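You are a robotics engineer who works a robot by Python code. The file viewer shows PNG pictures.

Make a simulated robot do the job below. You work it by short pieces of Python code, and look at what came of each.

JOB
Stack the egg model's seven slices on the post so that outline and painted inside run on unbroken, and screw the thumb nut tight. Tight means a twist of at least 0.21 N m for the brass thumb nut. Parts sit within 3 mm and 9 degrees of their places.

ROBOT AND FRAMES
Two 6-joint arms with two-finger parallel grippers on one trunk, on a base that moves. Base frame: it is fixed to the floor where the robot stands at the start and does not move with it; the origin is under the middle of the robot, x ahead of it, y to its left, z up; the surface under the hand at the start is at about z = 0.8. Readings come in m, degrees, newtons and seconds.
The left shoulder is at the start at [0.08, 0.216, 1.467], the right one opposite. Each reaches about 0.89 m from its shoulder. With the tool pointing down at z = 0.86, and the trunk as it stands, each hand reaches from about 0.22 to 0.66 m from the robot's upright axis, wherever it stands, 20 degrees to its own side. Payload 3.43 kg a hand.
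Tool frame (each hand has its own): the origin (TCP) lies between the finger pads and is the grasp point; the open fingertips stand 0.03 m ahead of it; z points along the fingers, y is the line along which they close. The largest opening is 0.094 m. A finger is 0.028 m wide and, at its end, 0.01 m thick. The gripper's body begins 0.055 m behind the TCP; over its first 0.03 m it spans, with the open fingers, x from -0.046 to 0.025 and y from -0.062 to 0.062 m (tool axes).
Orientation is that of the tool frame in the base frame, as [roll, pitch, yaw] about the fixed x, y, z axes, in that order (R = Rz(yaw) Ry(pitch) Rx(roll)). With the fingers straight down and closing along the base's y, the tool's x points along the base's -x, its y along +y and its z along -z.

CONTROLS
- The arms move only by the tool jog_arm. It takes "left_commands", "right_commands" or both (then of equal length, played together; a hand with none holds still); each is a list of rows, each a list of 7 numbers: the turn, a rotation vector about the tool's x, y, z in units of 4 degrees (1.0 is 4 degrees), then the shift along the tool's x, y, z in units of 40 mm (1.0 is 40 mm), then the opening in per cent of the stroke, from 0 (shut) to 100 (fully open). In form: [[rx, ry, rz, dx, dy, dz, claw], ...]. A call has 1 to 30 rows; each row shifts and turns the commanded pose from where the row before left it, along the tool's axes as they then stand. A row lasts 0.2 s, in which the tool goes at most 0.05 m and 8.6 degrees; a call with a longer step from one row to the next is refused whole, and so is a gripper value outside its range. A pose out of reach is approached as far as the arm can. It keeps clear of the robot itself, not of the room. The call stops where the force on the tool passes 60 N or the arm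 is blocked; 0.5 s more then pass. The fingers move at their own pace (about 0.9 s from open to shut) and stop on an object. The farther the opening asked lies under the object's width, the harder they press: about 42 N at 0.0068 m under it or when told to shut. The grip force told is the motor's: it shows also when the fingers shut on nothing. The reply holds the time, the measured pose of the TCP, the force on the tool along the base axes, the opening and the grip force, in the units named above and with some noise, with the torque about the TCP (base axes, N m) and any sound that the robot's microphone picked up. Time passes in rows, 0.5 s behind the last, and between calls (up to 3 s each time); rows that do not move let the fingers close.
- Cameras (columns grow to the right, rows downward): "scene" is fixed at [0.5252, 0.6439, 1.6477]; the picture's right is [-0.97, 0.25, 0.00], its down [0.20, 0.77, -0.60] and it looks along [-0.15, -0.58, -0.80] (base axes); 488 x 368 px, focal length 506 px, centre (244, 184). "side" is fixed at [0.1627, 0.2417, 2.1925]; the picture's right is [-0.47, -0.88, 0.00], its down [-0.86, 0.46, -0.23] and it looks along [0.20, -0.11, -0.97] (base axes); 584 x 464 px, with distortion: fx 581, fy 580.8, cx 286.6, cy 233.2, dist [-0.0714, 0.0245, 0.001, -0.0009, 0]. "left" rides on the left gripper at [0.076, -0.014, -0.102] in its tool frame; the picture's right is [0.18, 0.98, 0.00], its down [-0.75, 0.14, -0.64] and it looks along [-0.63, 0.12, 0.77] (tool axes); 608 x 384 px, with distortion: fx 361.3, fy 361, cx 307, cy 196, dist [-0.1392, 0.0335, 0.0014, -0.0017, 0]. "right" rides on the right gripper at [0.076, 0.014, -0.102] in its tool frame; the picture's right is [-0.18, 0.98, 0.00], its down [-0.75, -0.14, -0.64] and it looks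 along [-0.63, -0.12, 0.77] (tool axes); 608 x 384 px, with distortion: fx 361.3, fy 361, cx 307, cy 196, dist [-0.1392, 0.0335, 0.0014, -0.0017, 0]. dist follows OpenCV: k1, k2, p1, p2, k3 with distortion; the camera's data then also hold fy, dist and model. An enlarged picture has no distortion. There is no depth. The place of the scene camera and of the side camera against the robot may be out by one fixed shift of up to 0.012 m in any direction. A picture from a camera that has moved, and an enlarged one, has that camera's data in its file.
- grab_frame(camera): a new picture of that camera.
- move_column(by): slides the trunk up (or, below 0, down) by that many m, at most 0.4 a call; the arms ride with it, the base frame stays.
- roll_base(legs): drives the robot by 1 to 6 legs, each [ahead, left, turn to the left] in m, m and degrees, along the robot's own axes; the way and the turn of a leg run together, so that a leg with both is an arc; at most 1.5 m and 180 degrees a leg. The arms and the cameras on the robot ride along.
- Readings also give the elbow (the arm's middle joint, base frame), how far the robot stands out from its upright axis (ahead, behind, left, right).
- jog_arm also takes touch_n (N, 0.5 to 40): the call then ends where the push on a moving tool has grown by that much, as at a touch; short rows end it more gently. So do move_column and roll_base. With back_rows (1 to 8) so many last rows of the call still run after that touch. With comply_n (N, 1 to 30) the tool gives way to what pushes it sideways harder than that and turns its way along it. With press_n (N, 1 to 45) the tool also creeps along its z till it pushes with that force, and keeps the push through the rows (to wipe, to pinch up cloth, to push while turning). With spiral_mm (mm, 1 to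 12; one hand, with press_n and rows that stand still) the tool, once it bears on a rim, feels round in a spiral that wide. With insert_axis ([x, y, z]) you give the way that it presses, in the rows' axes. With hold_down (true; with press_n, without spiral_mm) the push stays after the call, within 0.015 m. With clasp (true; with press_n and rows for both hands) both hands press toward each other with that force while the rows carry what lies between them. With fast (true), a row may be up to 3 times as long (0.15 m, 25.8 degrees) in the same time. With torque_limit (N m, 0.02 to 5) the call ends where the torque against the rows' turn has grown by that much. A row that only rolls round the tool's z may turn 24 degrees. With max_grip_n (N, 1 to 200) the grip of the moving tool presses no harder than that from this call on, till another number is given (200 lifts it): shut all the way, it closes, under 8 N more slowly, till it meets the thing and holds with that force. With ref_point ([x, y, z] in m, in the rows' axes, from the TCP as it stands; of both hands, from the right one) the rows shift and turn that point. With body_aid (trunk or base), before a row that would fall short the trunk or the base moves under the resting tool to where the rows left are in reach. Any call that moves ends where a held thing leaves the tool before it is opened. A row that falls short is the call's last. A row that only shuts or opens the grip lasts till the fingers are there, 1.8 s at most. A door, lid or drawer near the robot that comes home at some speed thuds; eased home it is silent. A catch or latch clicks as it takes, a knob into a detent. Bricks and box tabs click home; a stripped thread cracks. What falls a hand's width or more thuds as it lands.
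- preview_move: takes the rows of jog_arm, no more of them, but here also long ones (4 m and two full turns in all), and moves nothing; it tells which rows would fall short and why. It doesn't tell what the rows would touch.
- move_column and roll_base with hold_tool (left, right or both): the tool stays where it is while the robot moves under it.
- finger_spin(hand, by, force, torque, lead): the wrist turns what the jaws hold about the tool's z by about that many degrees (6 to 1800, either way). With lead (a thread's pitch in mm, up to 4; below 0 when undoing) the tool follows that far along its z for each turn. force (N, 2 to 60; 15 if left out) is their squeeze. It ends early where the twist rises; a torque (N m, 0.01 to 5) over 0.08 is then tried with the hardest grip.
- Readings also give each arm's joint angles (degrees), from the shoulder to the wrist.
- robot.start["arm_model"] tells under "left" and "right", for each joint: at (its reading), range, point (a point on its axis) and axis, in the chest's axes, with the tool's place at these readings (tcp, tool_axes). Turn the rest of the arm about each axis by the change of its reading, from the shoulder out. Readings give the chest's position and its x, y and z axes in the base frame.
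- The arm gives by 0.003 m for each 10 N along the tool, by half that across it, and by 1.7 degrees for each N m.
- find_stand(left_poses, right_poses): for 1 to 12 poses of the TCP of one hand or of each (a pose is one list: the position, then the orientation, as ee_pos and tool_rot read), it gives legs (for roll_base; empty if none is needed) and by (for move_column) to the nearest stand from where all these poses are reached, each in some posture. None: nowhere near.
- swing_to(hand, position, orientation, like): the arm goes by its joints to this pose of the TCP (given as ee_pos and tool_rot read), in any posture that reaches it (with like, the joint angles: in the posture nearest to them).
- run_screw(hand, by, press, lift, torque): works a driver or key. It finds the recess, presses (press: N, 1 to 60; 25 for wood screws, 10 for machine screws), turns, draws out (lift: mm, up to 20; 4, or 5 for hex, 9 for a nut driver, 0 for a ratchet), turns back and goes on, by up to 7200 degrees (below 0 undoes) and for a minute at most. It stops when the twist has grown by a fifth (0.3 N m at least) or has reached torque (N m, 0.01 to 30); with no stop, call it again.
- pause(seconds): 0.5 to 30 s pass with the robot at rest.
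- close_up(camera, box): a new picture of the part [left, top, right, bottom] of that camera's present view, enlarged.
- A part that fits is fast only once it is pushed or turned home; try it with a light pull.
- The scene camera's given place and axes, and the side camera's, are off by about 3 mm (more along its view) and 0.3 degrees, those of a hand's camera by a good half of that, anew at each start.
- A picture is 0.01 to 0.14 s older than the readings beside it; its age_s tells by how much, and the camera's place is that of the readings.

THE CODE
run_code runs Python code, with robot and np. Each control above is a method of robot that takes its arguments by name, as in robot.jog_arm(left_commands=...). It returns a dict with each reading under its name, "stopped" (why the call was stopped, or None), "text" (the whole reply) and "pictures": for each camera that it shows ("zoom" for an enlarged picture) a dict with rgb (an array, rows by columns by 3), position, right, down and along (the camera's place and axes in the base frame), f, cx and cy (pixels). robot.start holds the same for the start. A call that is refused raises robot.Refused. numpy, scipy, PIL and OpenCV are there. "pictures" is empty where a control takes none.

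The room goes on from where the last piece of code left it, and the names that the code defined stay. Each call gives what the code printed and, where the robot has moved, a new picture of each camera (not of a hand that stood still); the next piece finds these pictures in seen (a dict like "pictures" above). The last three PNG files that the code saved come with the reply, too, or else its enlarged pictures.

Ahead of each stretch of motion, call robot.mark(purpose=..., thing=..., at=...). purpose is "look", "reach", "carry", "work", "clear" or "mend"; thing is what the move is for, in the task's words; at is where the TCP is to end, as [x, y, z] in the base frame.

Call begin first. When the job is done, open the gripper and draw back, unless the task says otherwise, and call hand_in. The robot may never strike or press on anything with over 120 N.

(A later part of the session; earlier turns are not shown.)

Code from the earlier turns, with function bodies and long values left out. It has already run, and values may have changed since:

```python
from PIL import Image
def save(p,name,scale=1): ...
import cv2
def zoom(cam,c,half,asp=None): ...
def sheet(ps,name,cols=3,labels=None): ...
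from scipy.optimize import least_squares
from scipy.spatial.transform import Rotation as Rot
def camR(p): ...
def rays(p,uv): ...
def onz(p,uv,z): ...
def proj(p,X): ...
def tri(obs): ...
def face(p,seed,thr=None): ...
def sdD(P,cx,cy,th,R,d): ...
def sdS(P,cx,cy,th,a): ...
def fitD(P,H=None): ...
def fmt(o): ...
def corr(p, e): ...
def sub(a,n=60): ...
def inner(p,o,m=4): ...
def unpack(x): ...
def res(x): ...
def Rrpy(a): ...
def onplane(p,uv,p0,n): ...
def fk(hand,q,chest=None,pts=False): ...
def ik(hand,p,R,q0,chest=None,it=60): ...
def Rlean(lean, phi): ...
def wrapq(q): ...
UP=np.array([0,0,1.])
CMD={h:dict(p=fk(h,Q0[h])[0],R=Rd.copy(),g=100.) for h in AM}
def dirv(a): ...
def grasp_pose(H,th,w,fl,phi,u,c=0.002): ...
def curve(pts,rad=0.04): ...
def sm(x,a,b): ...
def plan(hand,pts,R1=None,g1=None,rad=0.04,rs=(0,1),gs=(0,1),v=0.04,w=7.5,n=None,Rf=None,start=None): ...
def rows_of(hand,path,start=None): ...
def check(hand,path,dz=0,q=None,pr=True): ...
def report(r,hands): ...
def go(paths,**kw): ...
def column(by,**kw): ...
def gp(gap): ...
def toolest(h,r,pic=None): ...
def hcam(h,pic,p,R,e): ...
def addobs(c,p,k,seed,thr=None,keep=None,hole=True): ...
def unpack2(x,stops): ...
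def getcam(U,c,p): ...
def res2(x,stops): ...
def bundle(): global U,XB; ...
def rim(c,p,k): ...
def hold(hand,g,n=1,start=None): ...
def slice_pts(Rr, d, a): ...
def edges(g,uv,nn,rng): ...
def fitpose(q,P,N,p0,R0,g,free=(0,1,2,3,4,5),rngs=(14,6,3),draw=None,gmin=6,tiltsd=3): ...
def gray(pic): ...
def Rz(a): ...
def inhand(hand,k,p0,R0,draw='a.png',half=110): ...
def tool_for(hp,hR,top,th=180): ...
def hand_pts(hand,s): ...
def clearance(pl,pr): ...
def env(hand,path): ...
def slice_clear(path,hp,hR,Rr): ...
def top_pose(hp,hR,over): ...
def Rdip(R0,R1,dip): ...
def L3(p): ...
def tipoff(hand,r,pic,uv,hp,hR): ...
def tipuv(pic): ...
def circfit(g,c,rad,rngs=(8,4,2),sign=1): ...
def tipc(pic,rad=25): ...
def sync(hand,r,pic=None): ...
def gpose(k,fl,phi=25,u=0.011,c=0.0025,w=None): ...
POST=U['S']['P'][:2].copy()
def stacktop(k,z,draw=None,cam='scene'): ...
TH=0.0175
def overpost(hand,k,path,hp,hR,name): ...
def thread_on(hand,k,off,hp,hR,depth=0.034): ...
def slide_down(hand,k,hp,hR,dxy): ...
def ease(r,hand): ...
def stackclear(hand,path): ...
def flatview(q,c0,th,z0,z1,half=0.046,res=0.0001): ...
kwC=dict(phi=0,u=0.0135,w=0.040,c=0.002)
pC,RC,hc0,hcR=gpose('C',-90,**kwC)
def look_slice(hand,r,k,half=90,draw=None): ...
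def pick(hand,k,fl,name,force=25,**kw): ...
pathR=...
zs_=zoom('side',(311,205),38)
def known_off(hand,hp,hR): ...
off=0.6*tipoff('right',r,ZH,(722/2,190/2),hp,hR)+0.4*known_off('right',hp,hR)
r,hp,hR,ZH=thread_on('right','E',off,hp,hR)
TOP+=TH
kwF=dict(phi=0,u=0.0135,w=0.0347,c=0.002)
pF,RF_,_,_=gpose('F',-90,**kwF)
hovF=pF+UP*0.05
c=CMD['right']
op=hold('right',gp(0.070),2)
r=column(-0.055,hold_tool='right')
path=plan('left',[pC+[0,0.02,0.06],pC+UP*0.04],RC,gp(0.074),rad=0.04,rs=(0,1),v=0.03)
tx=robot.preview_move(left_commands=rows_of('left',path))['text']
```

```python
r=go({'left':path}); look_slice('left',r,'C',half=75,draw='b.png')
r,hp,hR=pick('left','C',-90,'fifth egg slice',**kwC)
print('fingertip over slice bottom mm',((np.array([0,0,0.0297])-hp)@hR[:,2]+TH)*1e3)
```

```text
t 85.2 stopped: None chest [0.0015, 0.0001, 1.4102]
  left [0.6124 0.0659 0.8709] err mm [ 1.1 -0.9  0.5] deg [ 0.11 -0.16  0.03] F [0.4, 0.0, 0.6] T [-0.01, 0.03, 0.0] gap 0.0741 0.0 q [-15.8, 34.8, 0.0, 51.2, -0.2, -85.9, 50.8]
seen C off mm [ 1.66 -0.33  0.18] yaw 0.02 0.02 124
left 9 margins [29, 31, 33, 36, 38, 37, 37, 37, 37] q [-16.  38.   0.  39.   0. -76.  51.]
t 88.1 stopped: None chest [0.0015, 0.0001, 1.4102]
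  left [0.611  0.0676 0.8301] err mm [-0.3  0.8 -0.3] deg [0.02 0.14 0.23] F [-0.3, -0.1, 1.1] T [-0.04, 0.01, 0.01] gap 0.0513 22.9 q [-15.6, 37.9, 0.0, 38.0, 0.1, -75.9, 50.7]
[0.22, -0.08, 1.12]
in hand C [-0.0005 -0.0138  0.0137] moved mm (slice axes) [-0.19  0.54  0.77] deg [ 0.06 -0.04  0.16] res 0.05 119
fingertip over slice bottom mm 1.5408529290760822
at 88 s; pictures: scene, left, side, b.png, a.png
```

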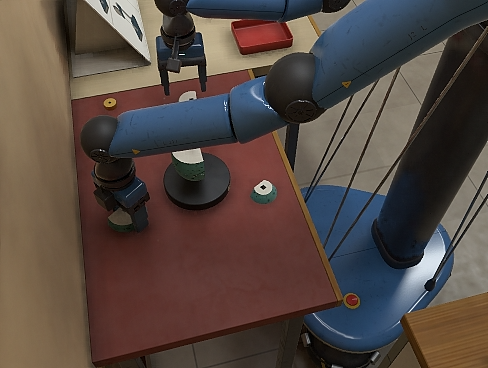

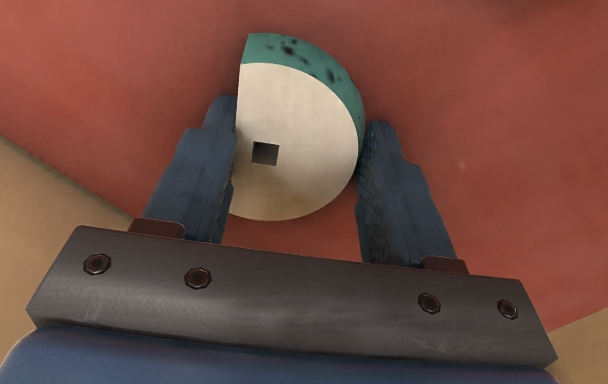

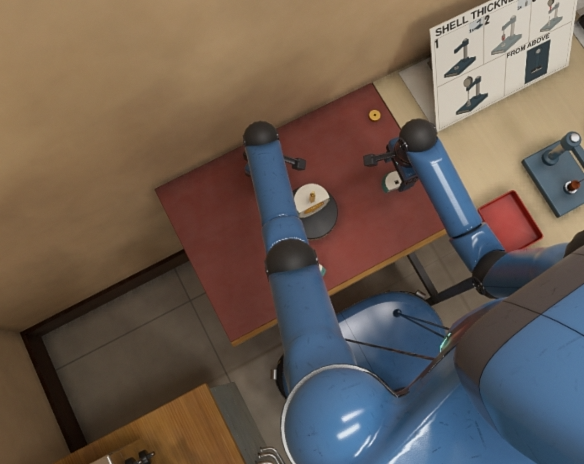

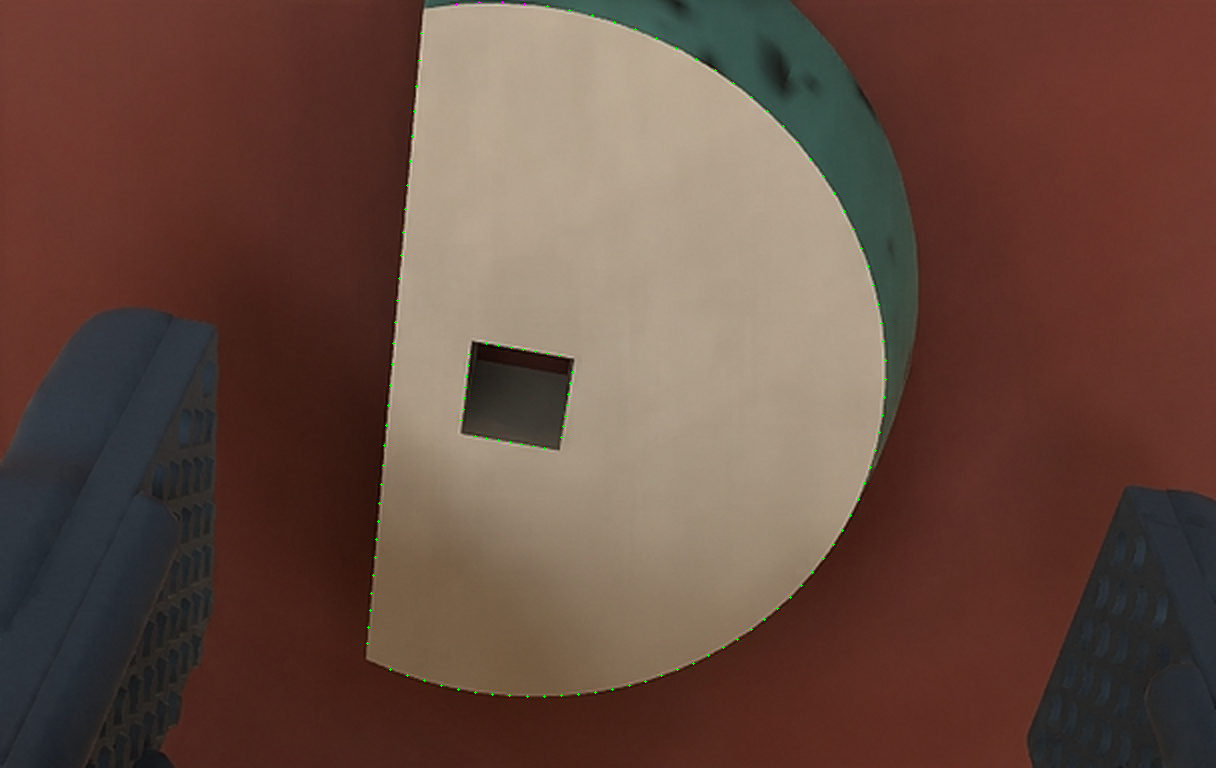

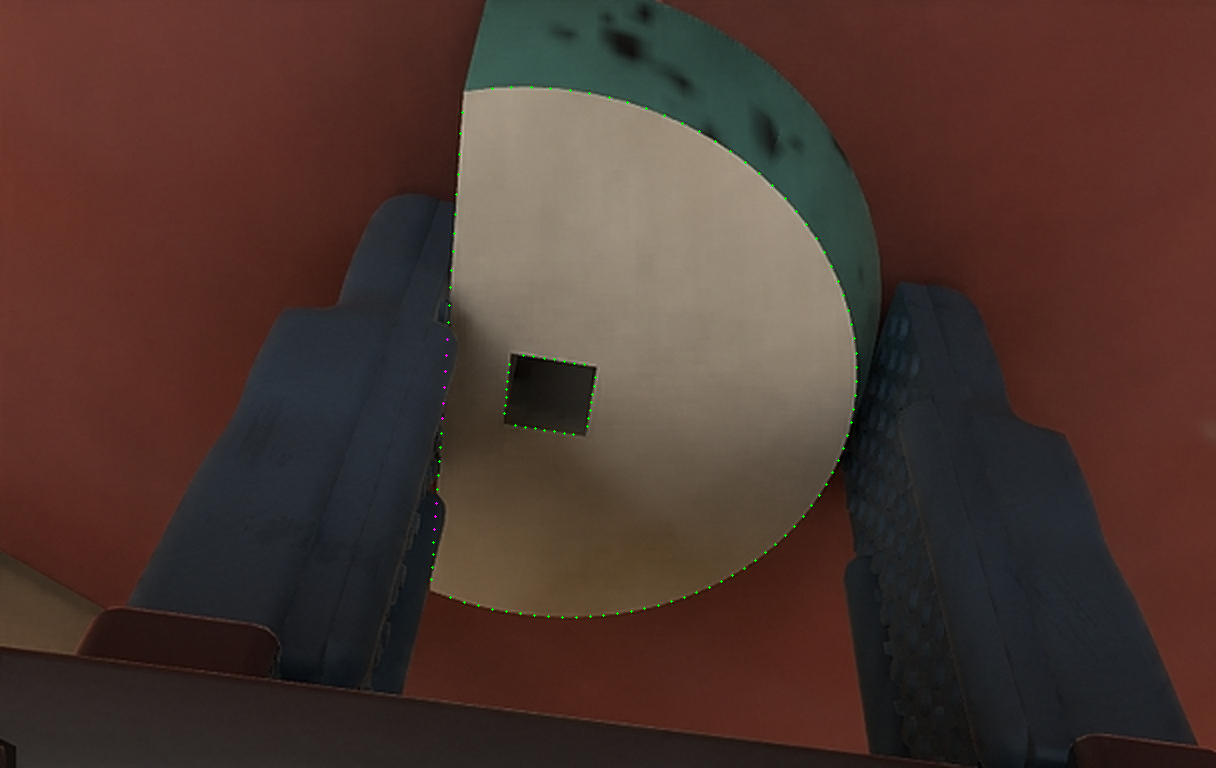

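```python
pe,_=tool_for(hp,hR,np.r_[POST,TOP+TH]); robot.mark(purpose='carry',thing='fifth egg slice',at=L3(pe))
r=column(0.09,hold_tool='right'); sync('left',r,robot.grab_frame(camera='left')['pictures']['left'])
hp1,hR1=inhand('left','C',hp,hR); assert np.linalg.norm(hp1-hp)<0.001; hp,hR=hp1,hR1
pt,Rt=top_pose(hp,hR,0.005); c=CMD['left']
pathL=plan('left',[pt+[0.075,0.03,0.02],pt+UP*0.016,pt],Rt,rad=[0.05,0.015],rs=(0.0,0.85),v=0.03)
check('left',pathL); env('left',pathL); slice_clear(pathL,hp,hR,0.041); tx=robot.preview_move(left_commands=rows_of('left',pathL))['text']; cl=clearance(pathL,[CMD['right']]); print(tx,cl)
assert tx.startswith('every') and cl>0.03
def overpost2(hand,k,kprev,path,hp,hR):
    r=go({hand:path}); hp,hR=inhand(hand,k,hp,hR,draw=None)
    pic=robot.grab_frame(camera=hand)['pictures'][hand]; sync(hand,r,pic); c=CMD[hand]; off=known_off(hand,hp,hR)
    uv=proj(hcam(hand,pic,c['p'],c['R'],U['E'][hand]),np.r_[POST,TOP])[0]; uv[1]=max(uv[1],76)
    Z=zoom(hand,uv,75); q=hcam(hand,Z,c['p'],c['R'],U['E'][hand]); P,N=slice_pts(U['S'][kprev][3],U['d'],U['a'])
    im=cv2.resize(np.asarray(Z['rgb']).astype(np.uint8),None,fx=2,fy=2,interpolation=cv2.INTER_CUBIC)
    for u_ in proj(q,np.r_[POST,TOP]+P@Rz(180).T): cv2.circle(im,(int(u_[0]*2),int(u_[1]*2)),1,(0,255,0),-1)
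    Image.fromarray(im).save('a.png'); print(toolest(hand,r,pic)[2])
    return r,hp,hR,off
r,hp,hR,off=overpost2('left','C','E',pathL,hp,hR)
```

```text
t 90.0 stopped: None chest [0.0008, -0.0, 1.5018]
  left [0.611  0.0671 0.9197] err mm [-0.5 -0.4 -0.1] deg [0.06 0.04 0.05] F [0.5, -0.6, -0.8] T [-0.01, 0.03, 0.0] gap 0.0513 23.1 q [-15.6, 38.1, 0.0, 37.6, 0.0, -75.8, 50.7]
  right [ 0.4457 -0.2101  0.8813] err mm [-1.2 -0.6  0.9] deg [-0.21 -0.08  0.36] F [0.3, 0.0, 0.0] T [0.01, -0.01, 0.0] gap 0.0696 0.0 q [-1.0, 2.2, 0.0, 84.7, -0.2, -86.8, 96.8]
in hand C [-0.0005 -0.0138  0.0138] moved mm (slice axes) [-0.03 -0.02 -0.04] deg [-0.04  0.    0.08] res 0.06 120
left 20 margins [38, 34, 31, 28, 26, 23, 21, 19, 18, 16, 14, 13, 11, 10, 8, 7, 7, 6, 6, 8] q [ -26.   16.    0.   92.   -0. -107.  -64.]
left post clearance 0.0007 max x 0.663
slice rim-to-post, height over tip (mm) [(113, -87), (107, -79), (100, -67), (93, -57), (87, -48), (81, -39), (75, -31), (69, -23), (64, -15), (58, -7), (51, 0), (44, 7), (36, 13), (28, 18), (18, 21), (6, 23), (-6, 23), (-22, 22), (-39, 15), (-41, 5)]
every row is in reach 0.1083
t 94.5 stopped: None chest [0.0012, -0.0, 1.5015]
  left [0.4808 0.0182 1.0178] err mm [-1.1  0.8  1. ] deg [-0.22 -0.15 -0.27] F [-0.3, -0.3, -0.7] T [-0.01, 0.0, -0.03] gap 0.0513 23.2 q [-26.2, 15.3, 0.0, 92.4, 0.1, -107.4, -64.3]
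in hand C [-0.0006 -0.0138  0.0138] moved mm (slice axes) [-0.01  0.04 -0.06] deg [ 0.06 -0.01 -0.03] res 0.04 119
off by readings [ 0.52 -0.89 -6.03]
[[0.4808 0.0182 1.0178]
 [0.4811 0.0183 1.0183]
 [0.482  0.0188 1.0178]]
at 94 s; pictures: scene, left, side, a.png
```

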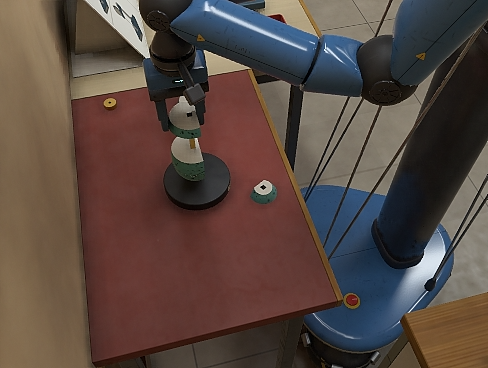

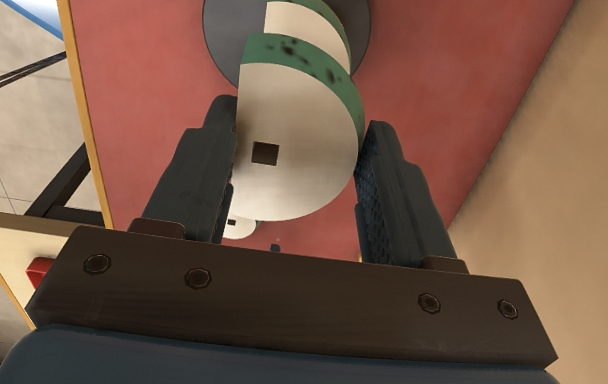

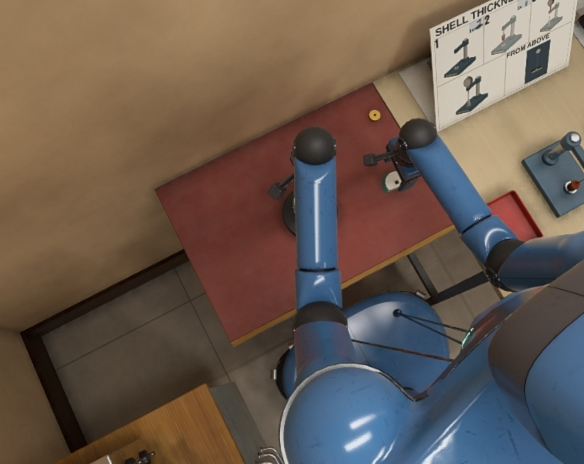

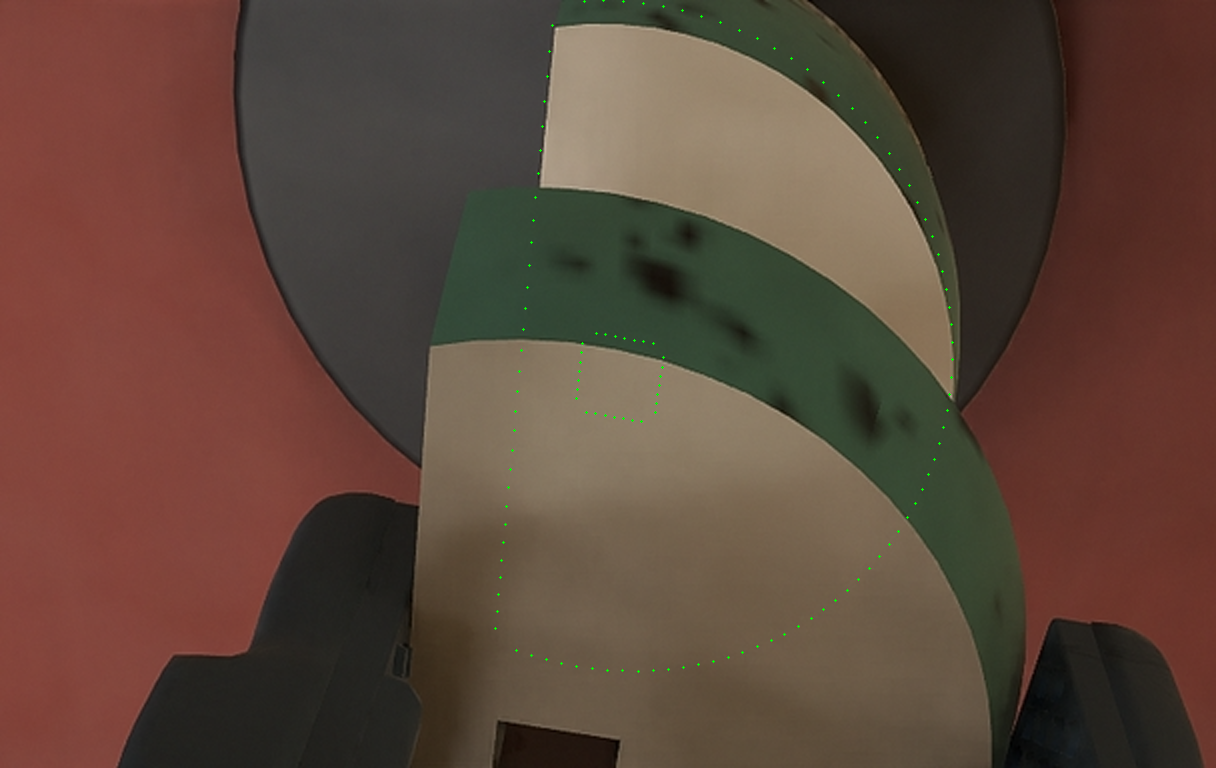

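```python
c=CMD['left']; pic=robot.grab_frame(camera='left')['pictures']['left']; q=hcam('left',pic,c['p'],c['R'],U['E']['left'])
yc=np.sqrt(U['S']['E'][3]**2-U['d']**2)
print('corner',proj(q,np.r_[POST,TOP]+[-U['d'],yc,0]),'F hole',proj(q,np.r_[U['S']['F'][:2],U['zt']]))
Z=zoom('left',(300,45),45); q=hcam('left',Z,c['p'],c['R'],U['E']['left']); print({a:b for a,b in Z.items() if a!='rgb'})
def overlay(q,sets,name):
    im=cv2.resize(np.asarray(q['rgb']).astype(np.uint8),None,fx=2,fy=2,interpolation=cv2.INTER_CUBIC)
    for X in sets:
        for u_ in proj(q,X): cv2.circle(im,(int(u_[0]*2),int(u_[1]*2)),1,(0,255,0),-1)
    Image.fromarray(im).save(name)
PE=np.r_[POST,TOP]+slice_pts(U['S']['E'][3],U['d'],U['a'])[0]@Rz(180).T
PC=c['p']+(hp+slice_pts(U['S']['C'][3],U['d'],U['a'])[0]@hR.T)@c['R'].T
overlay(q,[PE,PC],'a.png')
Zs=zoom('scene',(187,137),40); qs_=getcam(U,'scene',Zs); overlay(qs_,[PE,PC],'b.png')
```

```text
corner [[267.0681  -2.0861]] F hole [[231.6168 220.1505]]
{'position': array([0.4683, 0.0953, 1.1195]), 'right': array([0.9844, 0.1756, 0.0032]), 'down': array([ 0.132 , -0.7523,  0.6455]), 'along': array([ 0.1158, -0.635 , -0.7638]), 'f': 1401.8, 'cx': 333.7, 'cy': 801.0, 'age_s': 0.038}
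at 94 s; pictures: a.png, b.png
```

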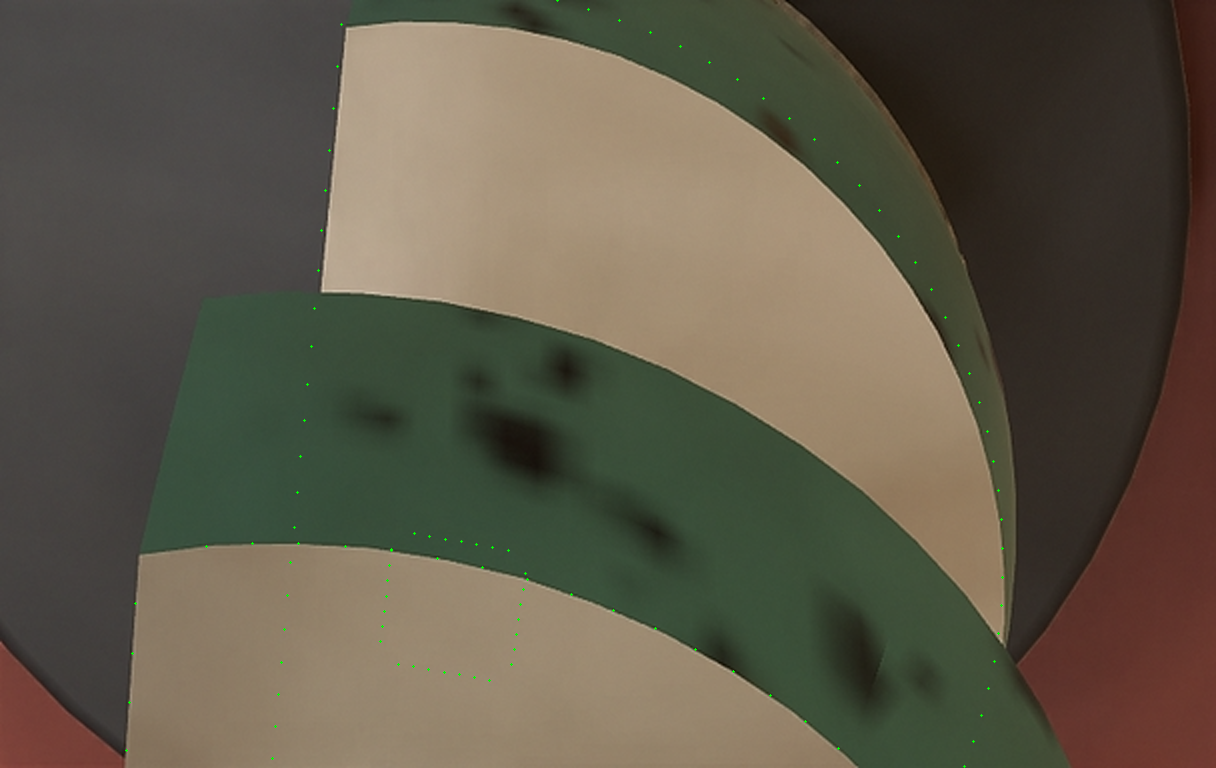

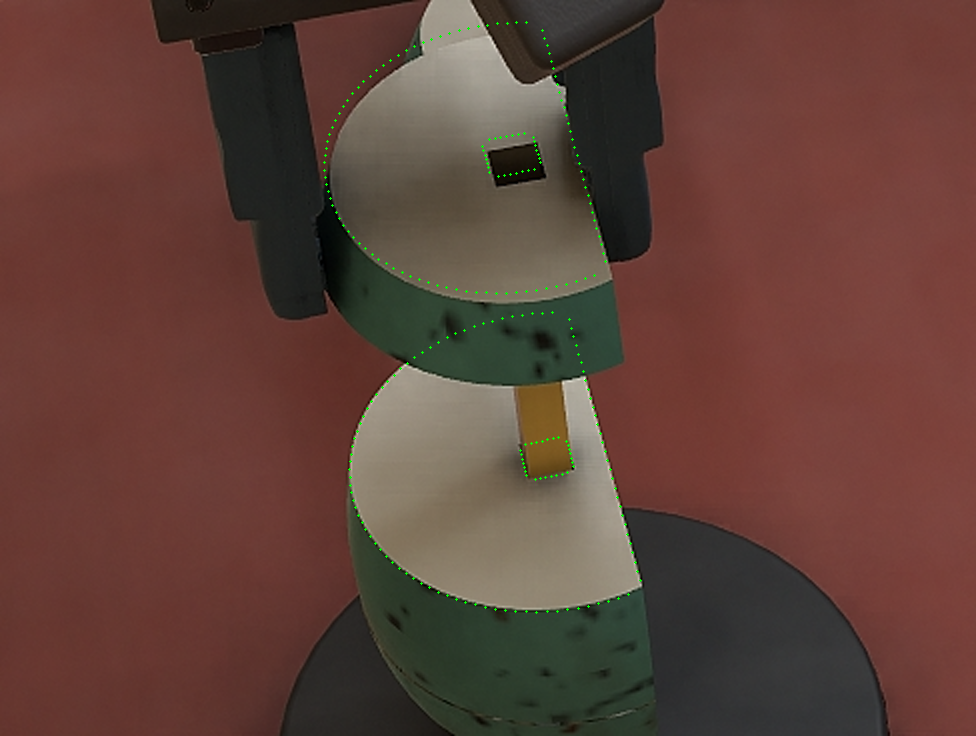

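```python
def multi_fit(views,rngs=(22,10,4,2)):
    # views: (cam, gray, world points, world normals, sign); finds the hand's true shift
    x=np.zeros(3)
    for rng in rngs:
        T_=[]
        for q,g,P,N,sg in views:
            H,W=g.shape; uv=proj(q,P+sg*x); tt=proj(q,P+sg*x+np.cross(N,UP)*1e-4)-uv; nn=np.c_[tt[:,1],-tt[:,0]]; nn/=np.linalg.norm(nn,axis=1)[:,None]
            nn*=np.sign(((proj(q,P+sg*x+N*1e-4)-uv)*nn).sum(1))[:,None]
            t,s_=edges(g,uv,nn,rng); tg=uv+nn*t[:,None]; ok=(s_>6)&(abs(t)<rng)&(tg[:,0]>3)&(tg[:,0]<W-3)&(tg[:,1]>3)&(tg[:,1]<H-3)
            T_.append((q,P[ok],sg,tg[ok],nn[ok]))
        f=least_squares(lambda y:np.concatenate([((proj(q,P+sg*y*1e-3)-tg)*nn).sum(1) for q,P,sg,tg,nn in T_]),x*1e3,loss='cauchy',f_scale=max(.5,rng/4)); x=f.x*1e-3
    print('true shift mm',np.round(x*1e3,2),[len(t[1]) for t in T_],round(np.median(abs(f.fun)),2)); return x
def true_shift(hand,k,kprev,hp,hR,Z,Zs):
    c=CMD[hand]; q=hcam(hand,Z,c['p'],c['R'],U['E'][hand]); qs_=getcam(U,'scene',Zs)
    P,N=slice_pts(U['S'][kprev][3],U['d'],U['a']); gs=np.asarray(Zs['rgb']).astype(float).min(axis=2); m=(np.arange(len(P))<100)&(P[:,1]<0.015)
    pE_,RE_,e,n=fitpose(qs_,P[m],N[m],np.r_[POST,TOP],Rz(180),gs,free=(0,1,5),rngs=(6,3,2)); print('stack top',pE_,np.degrees(Rot.from_matrix(RE_@Rz(180).T).as_rotvec())[2].round(2),round(e,2),n)
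    PE=pE_+P@RE_.T; NE=N@RE_.T
    # keep points of the stack's top that the held slice does not hide
    ctr=c['p']+c['R']@(hp-hR[:,2]*TH); X=onz(q,proj(q,PE),ctr[2]); vis=sdD(X,ctr[0],ctr[1],np.pi,U['S'][kprev][3],U['d'])>0.003
    P2,N2=slice_pts(U['S'][k][3],U['d'],U['a']); PC=c['p']+(hp+P2@hR.T)@c['R'].T; NC=N2@hR.T@c['R'].T
    x=multi_fit([(q,gray(Z),PE[vis],NE[vis],-1),(qs_,gs,PC,NC,1)])
    overlay(q,[PE[vis]-x],'a.png'); overlay(qs_,[PE,PC+x],'b.png'); return x
xs=true_shift('left','C','E',hp,hR,Z,Zs); print((off-xs)*1e3)
```

```text
stack top [0.4681 0.0165 0.9147] -0.06 0.02 63
true shift mm [-0.53  1.31 -1.5 ] [34, 109] 0.22
[ 1.0503 -2.1986 -4.5321]
at 94 s; pictures: a.png, b.png
```

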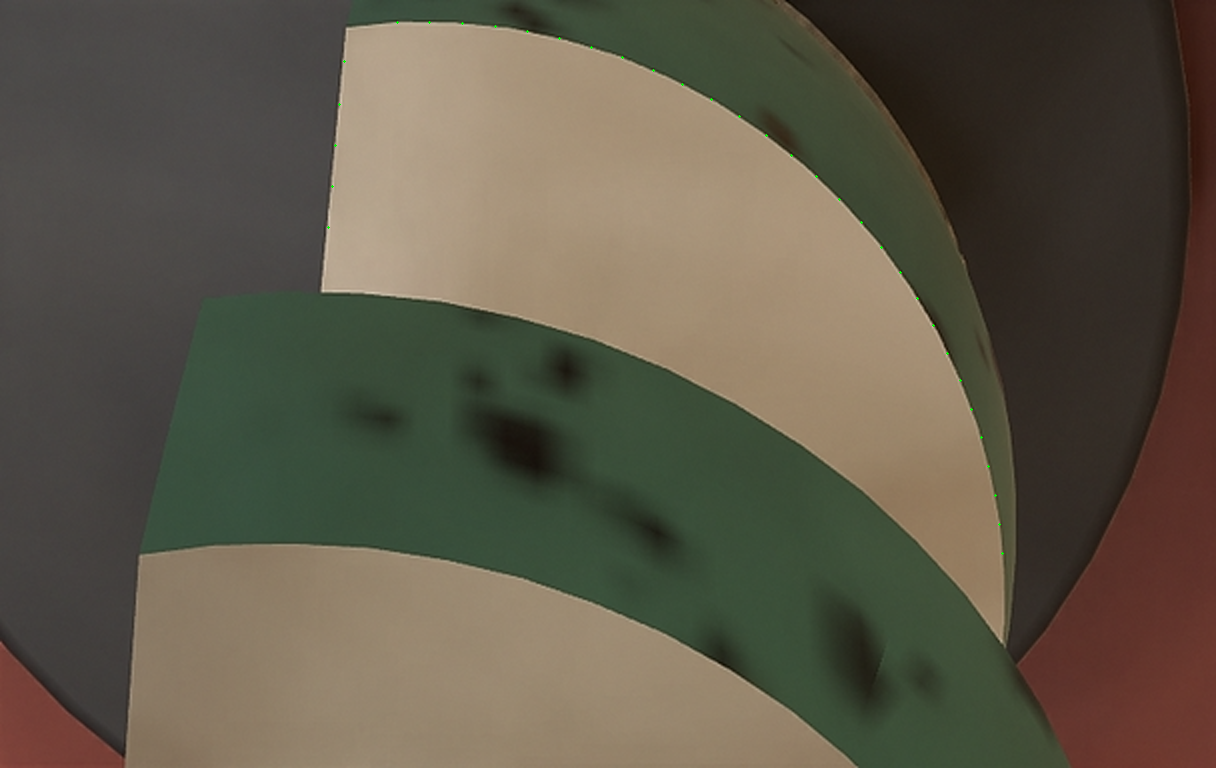

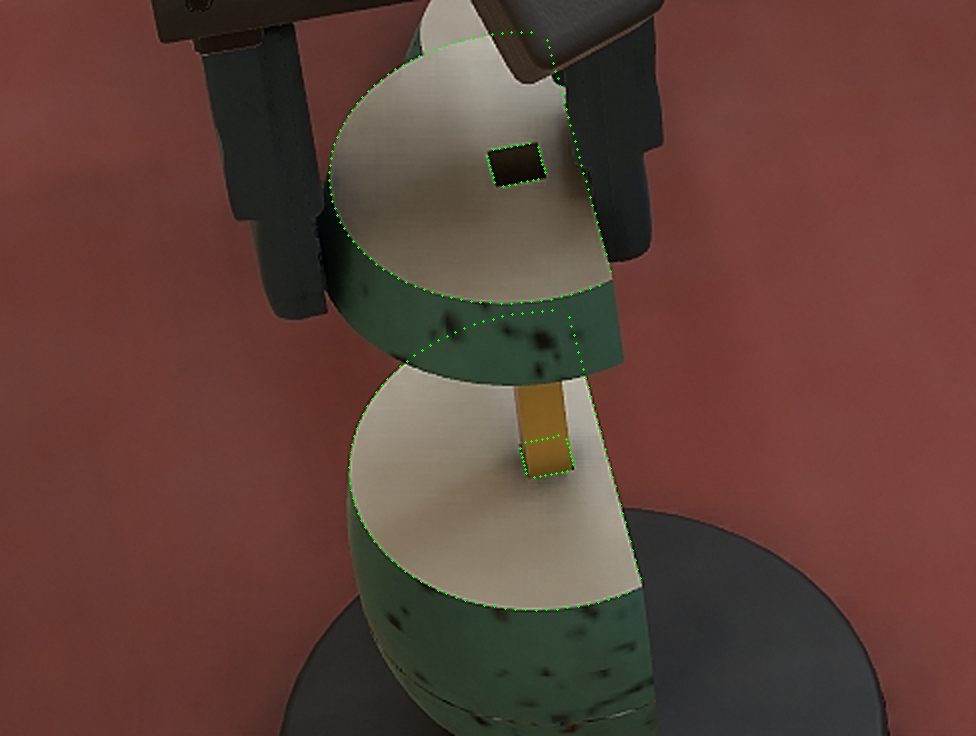

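```python
r,hp,hR,ZH=thread_on('left','C',off-xs,hp,hR)
if r['stopped'] is None and np.abs(r['left_mean force']).max()<4:
    r=slide_down('left','C',hp,hR,ease(r,'left'))
```

```text
t 97.0 stopped: None chest [0.0006, -0.0001, 1.5015]
  left [0.4827 0.0159 0.9824] err mm [ 0.3 -0.2 -1.5] deg [0.12 0.26 0.1 ] F [-0.9, 1.2, -1.1] T [0.02, -0.01, 0.02] gap 0.0513 23.0 q [-26.4, 15.3, 0.0, 86.1, -0.1, -101.6, -63.7]
mean F [-0.86, 0.12, -0.38]
in hand C [-0.0005 -0.0138  0.0138] moved mm (slice axes) [ 0.02 -0.04  0.06] deg [-0.03 -0.03 -0.07] res 0.07 112
t 99.6 stopped: stopped in row 11 (left hand): the force on the tool changed by as much as was asked; the commanded pose now lies on the row's line, as far along as the tool got chest [0.0008, -0.0001, 1.5015]
  left [0.4828 0.017  0.9473] err mm [0.6 0.5 6.4] deg [ 0.02 -0.02  0.04] F [-0.6, 0.6, 1.3] T [-0.01, -0.05, 0.02] gap 0.0513 23.7 q [-26.4, 15.0, 0.0, 80.1, -0.1, -95.3, -63.7]
12 rows
in hand C [-0.0005 -0.0138  0.0138] moved mm (slice axes) [-0.02  0.02 -0.02] deg [ 0.07 -0.08  0.05] res 0.07 96
bottom [0.4686 0.0165 0.9159] seat 0.9146999999999998
at 100 s; pictures: scene, left, side, b.png, a.png
```

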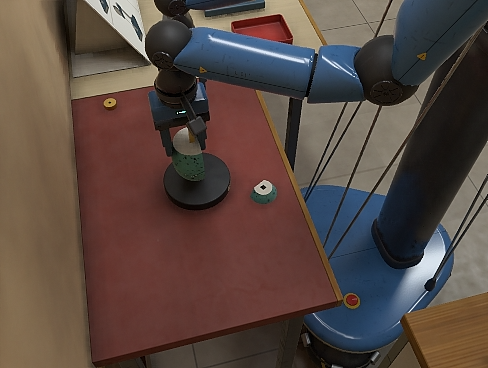

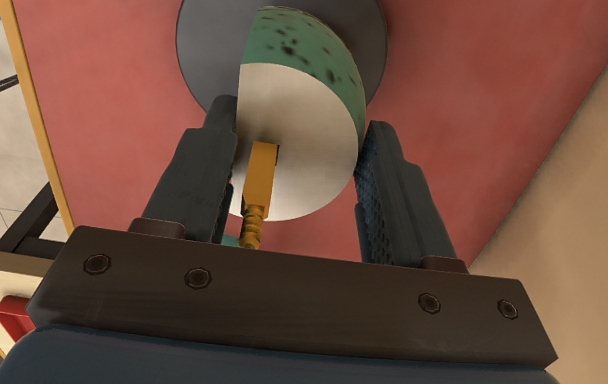

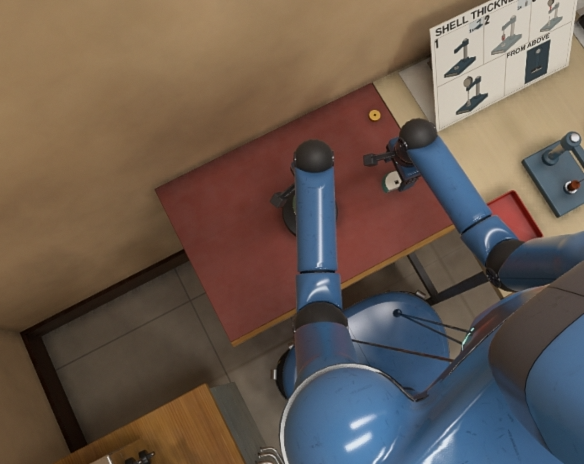

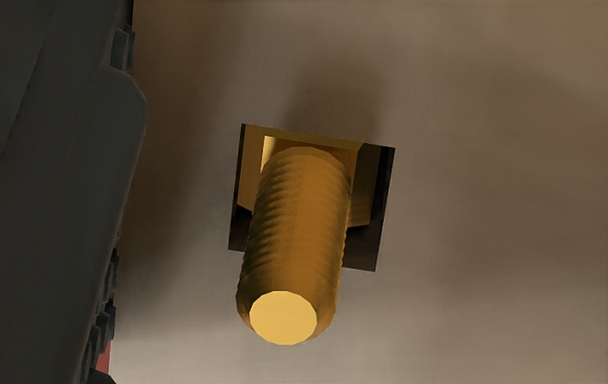

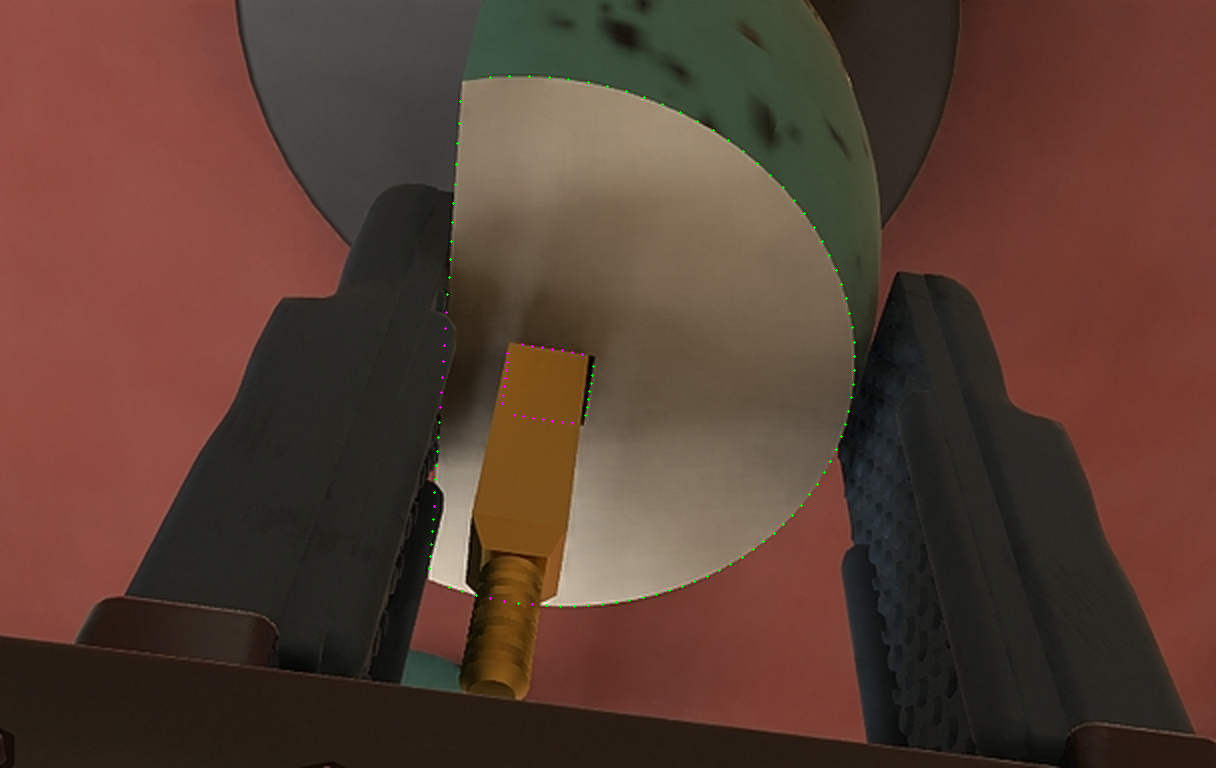

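```python
TOP+=TH
kwG=dict(phi=0,u=0.0135,w=0.0275,c=0.002)
pG,RG,_,_=gpose('G',-90,**kwG); hovG=pG+[0,0.015,0.045]
c=CMD['left']; op=hold('left',gp(0.068),2)
path=op+plan('left',[c['p']+[0,0.085,0.025],hovG+[0.02,0.015,0.04],hovG],RG,gp(0.062),rad=0.05,rs=(0.2,1),gs=(0.4,0.9),start=op[-1],v=0.035)
check('left',path); env('left',path); env('left',path[6:]); tx=robot.preview_move(left_commands=rows_of('left',path))['text']; print(tx)
_,_,hf0,hfR=gpose('F',-90,**kwF); ptF,RtF=top_pose(hf0,hfR,0.02)
cl=clearance(path[-1:],[dict(p=ptF-UP*z,R=RtF,g=70) for z in np.linspace(0,0.07,8)]); print(cl)
assert tx.startswith('every') and stackclear('left',path)>=5 and cl>0.03
robot.mark(purpose='clear',thing='fifth egg slice; on toward the seventh',at=L3(hovG))
r=go({'left':path})
stacktop('C',TOP,cam='side')
look_slice('right',r,'F',half=75,draw='b.png')
r,hp,hR=pick('right','F',-90,'sixth egg slice',**kwF)
print('fingertip over slice bottom mm',((np.array([0,0,0.0297])-hp)@hR[:,2]+TH)*1e3)
pt,Rt=top_pose(hp,hR,0.006); c=CMD['right']
pathR=plan('right',[c['p']+[0,0.004,0.05],pt+[-0.008,-0.07,0.02],pt+UP*0.016,pt],Rt,rad=[0.05,0.05,0.015],rs=(0.06,0.7),v=0.03)
check('right',pathR); env('right',pathR); slice_clear(pathR,hp,hR,0.036); stackclear('right',pathR); print(clearance([CMD['left']],pathR),robot.preview_move(right_commands=rows_of('right',pathR))['text'])
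```

```text
left 22 margins [20, 20, 19, 17, 16, 15, 15, 15, 15, 16, 16, 17, 17, 18, 19, 20, 21, 22, 24, 26, 28, 29] q [-25. -10.   0.  96.   0. -86.  54.]
left post clearance 0.0046 max x 0.551
left post clearance 0.0506 max x 0.531
every row is in reach
0.0465
finger-stack mm [5, 5, 5, 8, 9, 13, 21, 26, 32, 38, 42, 47, 51, 56, 60, 65, 69, 72, 75, 79, 81, 82]
t 104.9 stopped: None chest [0.0006, -0.0, 1.5015]
  left [0.3399 0.0957 0.8753] err mm [-0.2  1.9 -0.1] deg [ 0.01 -0.22 -0.02] F [-1.4, 0.0, 0.1] T [0.01, -0.06, -0.03] gap 0.0623 0.0 q [-25.2, -10.4, 0.0, 96.7, -0.2, -86.0, 54.2]
stack top C [0.4683 0.017  0.9315] yaw -0.17 0.23563860346079268 100
seen F off mm [ 0.27 -3.09 -0.14] yaw 0.13 0.14 128
right 10 margins [29, 30, 32, 34, 36, 37, 38, 38, 38, 38] q [ -1.   5.   0.  72.   0. -77.  97.]
t 108.0 stopped: None chest [0.0003, 0.0001, 1.5015]
  right [ 0.4459 -0.2102  0.831 ] err mm [-1.  -0.7  0.6] deg [-0.1   0.01 -0.24] F [-0.3, -0.6, 2.1] T [-0.01, -0.02, -0.02] gap 0.046 23.3 q [-0.8, 4.5, 0.0, 72.5, -0.1, -77.0, 97.0]
[-0.39, -0.03, 1.63]
in hand F [-0.0013 -0.0111  0.0155] moved mm (slice axes) [-0.29  1.27 -1.01] deg [-0.36 -0.74  0.04] res 0.04 125
fingertip over slice bottom mm 3.4421443677151684
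right 14 margins [36, 32, 28, 23, 20, 16, 13, 10, 7, 5, 4, 5, 7, 9] q [ -31.   18.    0.   89.   -1. -106.  121.]
right post clearance 0.0026 max x 0.546
slice rim-to-post, height over tip (mm) [(193, -173), (189, -154), (178, -128), (162, -104), (142, -84), (122, -63), (102, -43), (82, -22), (61, -2), (38, 15), (11, 24), (-18, 23), (-34, 15), (-36, 6)]
finger-stack mm [171, 167, 156, 139, 119, 99, 79, 59, 49, 66, 75, 74, 67, 57]
0.0457 every row is in reach
at 108 s; pictures: scene, right, left, side, b.png, a.png
```

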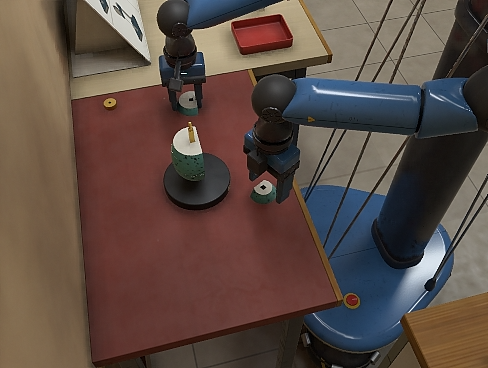

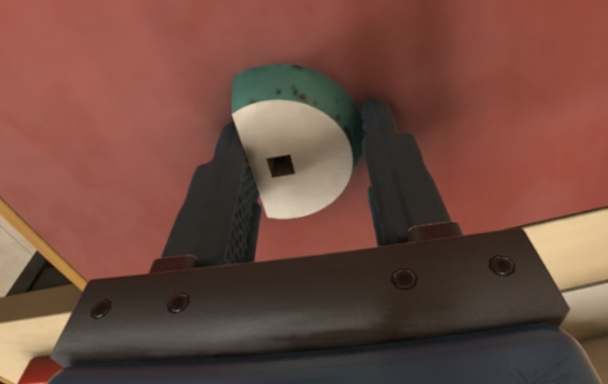

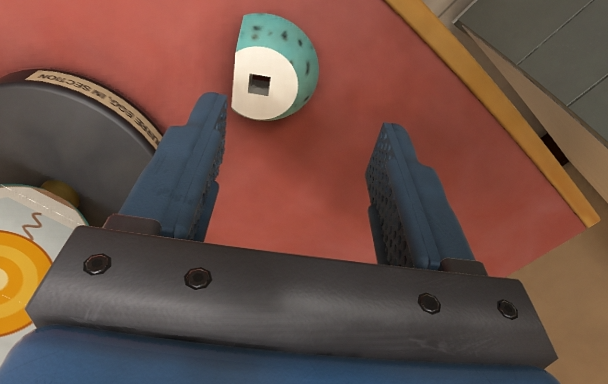

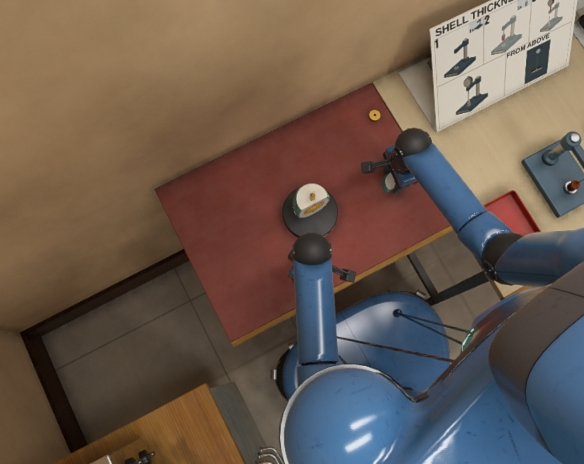

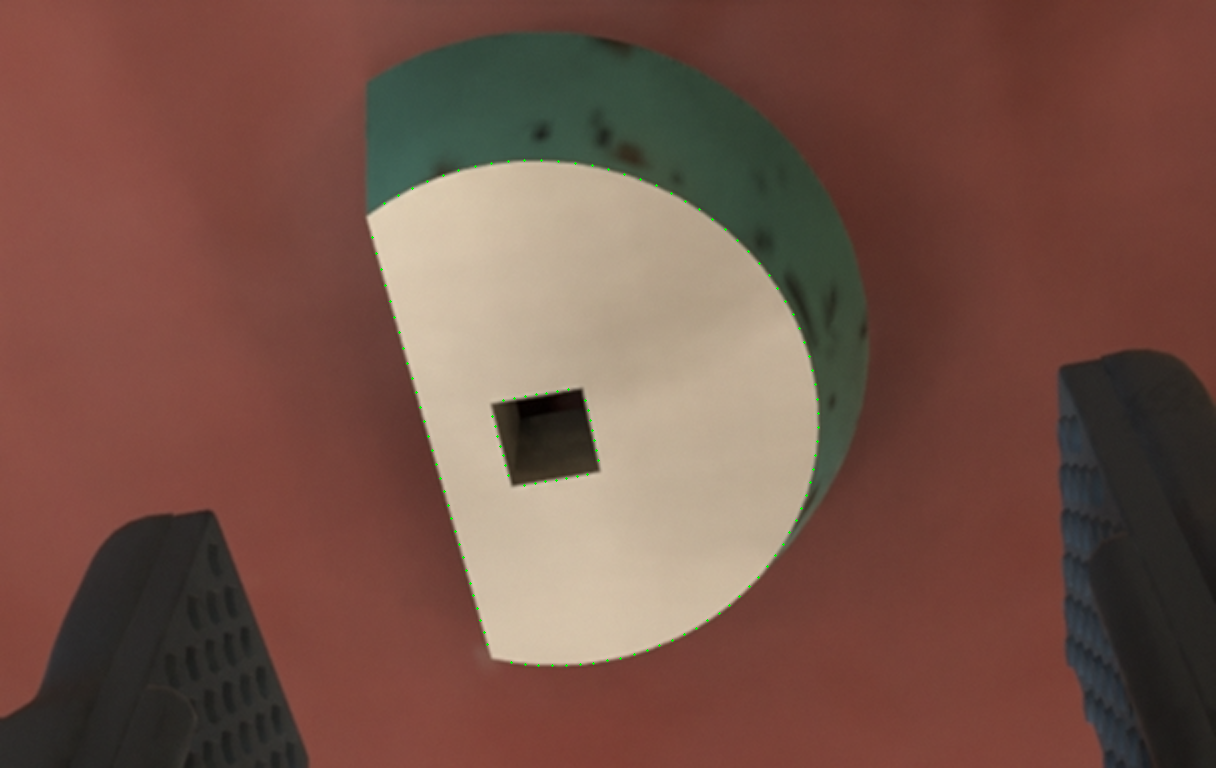

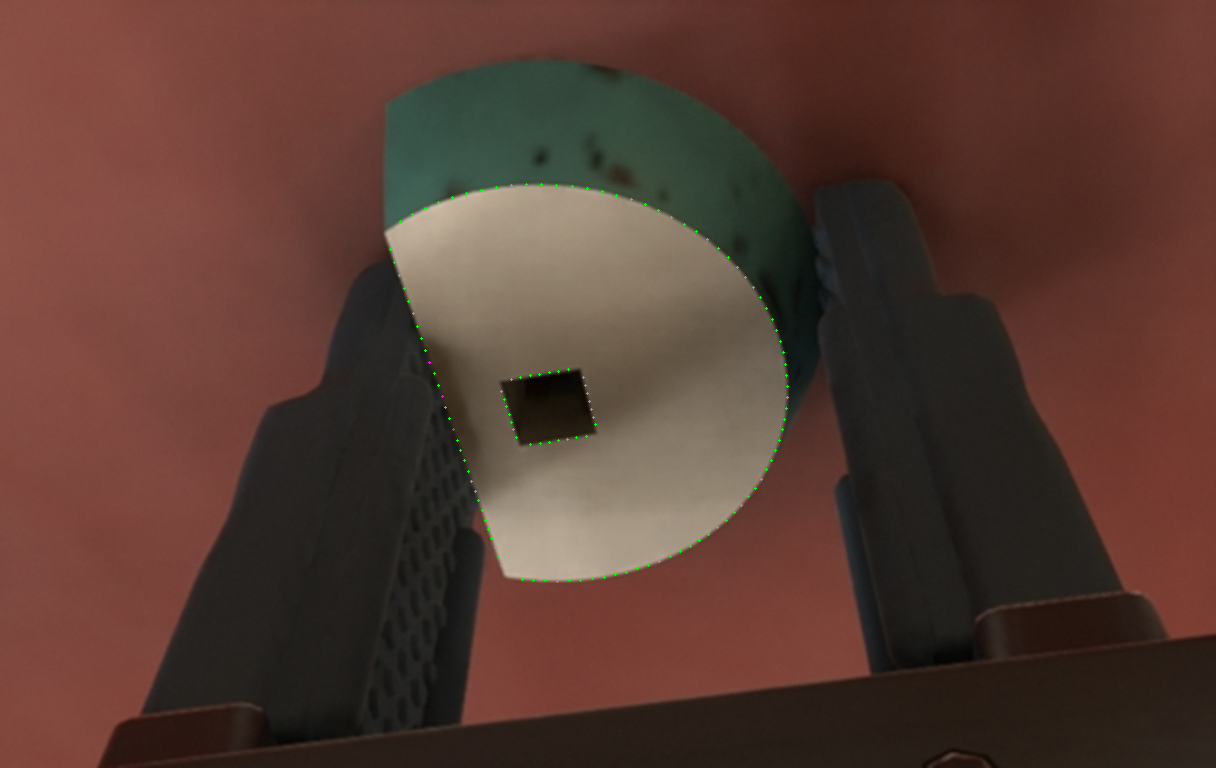

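```python
pe,_=tool_for(hp,hR,np.r_[POST,TOP+TH]); robot.mark(purpose='carry',thing='sixth egg slice',at=L3(pe))
r=go({'right':plan('right',[CMD['right']['p']+UP*0.015],v=0.008)})
hp1,hR1=inhand('right','F',hp,hR); assert np.linalg.norm(hp1-hp)<0.0008; hp,hR=hp1,hR1
pt,Rt=top_pose(hp,hR,0.006); c=CMD['right']
pathR=plan('right',[c['p']+[0,0.008,0.04],pt+[-0.008,-0.07,0.02],pt+UP*0.016,pt],Rt,rad=[0.05,0.05,0.015],rs=(0.0,0.7),v=0.03)
r,hp,hR,off=overpost2('right','F','C',pathR,hp,hR)
Z=zoom('right',(295,62),60); Zs=zoom('scene',(187,130),35)
xs=true_shift('right','F','C',hp,hR,Z,Zs); print((off-xs)*1e3)
```

```text
t 109.0 stopped: None chest [0.0005, -0.0, 1.5015]
  right [ 0.4468 -0.212   0.8449] err mm [ 0.1 -1.4 -1.1] deg [ 0.06  0.14 -0.03] F [0.3, -0.7, 0.1] T [0.02, -0.01, 0.0] gap 0.0456 22.6 q [-0.6, 3.8, 0.0, 76.1, -0.1, -79.9, 96.8]
in hand F [-0.0012 -0.0107  0.0157] moved mm (slice axes) [-0.39 -0.03 -0.14] deg [-0.04 -0.93 -0.11] res 0.02 122
t 112.2 stopped: None chest [0.0008, -0.0001, 1.5015]
  right [0.4781 0.0176 1.0186] err mm [-0.3 -0.7 -1.4] deg [0.2  0.07 0.04] F [1.3, -0.9, 0.2] T [0.0, 0.03, 0.01] gap 0.0456 22.1 q [-30.9, 17.2, 0.0, 89.8, -1.0, -105.8, 120.5]
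in hand F [-0.0013 -0.0106  0.0157] moved mm (slice axes) [-0.04  0.01 -0.08] deg [-0.03 -0.13  0.02] res 0.04 121
off by readings [ 0.12  0.26 -4.98]
[[0.4781 0.0176 1.0186]
 [0.4782 0.0182 1.019 ]
 [0.4786 0.0181 1.0196]]
stack top [0.4677 0.0169 0.9322] -0.02 0.02 64
true shift mm [-0.06  0.95 -0.5 ] [40, 111] 0.25
[ 0.1795 -0.6926 -4.4832]
at 112 s; pictures: scene, right, side, a.png, b.png
```

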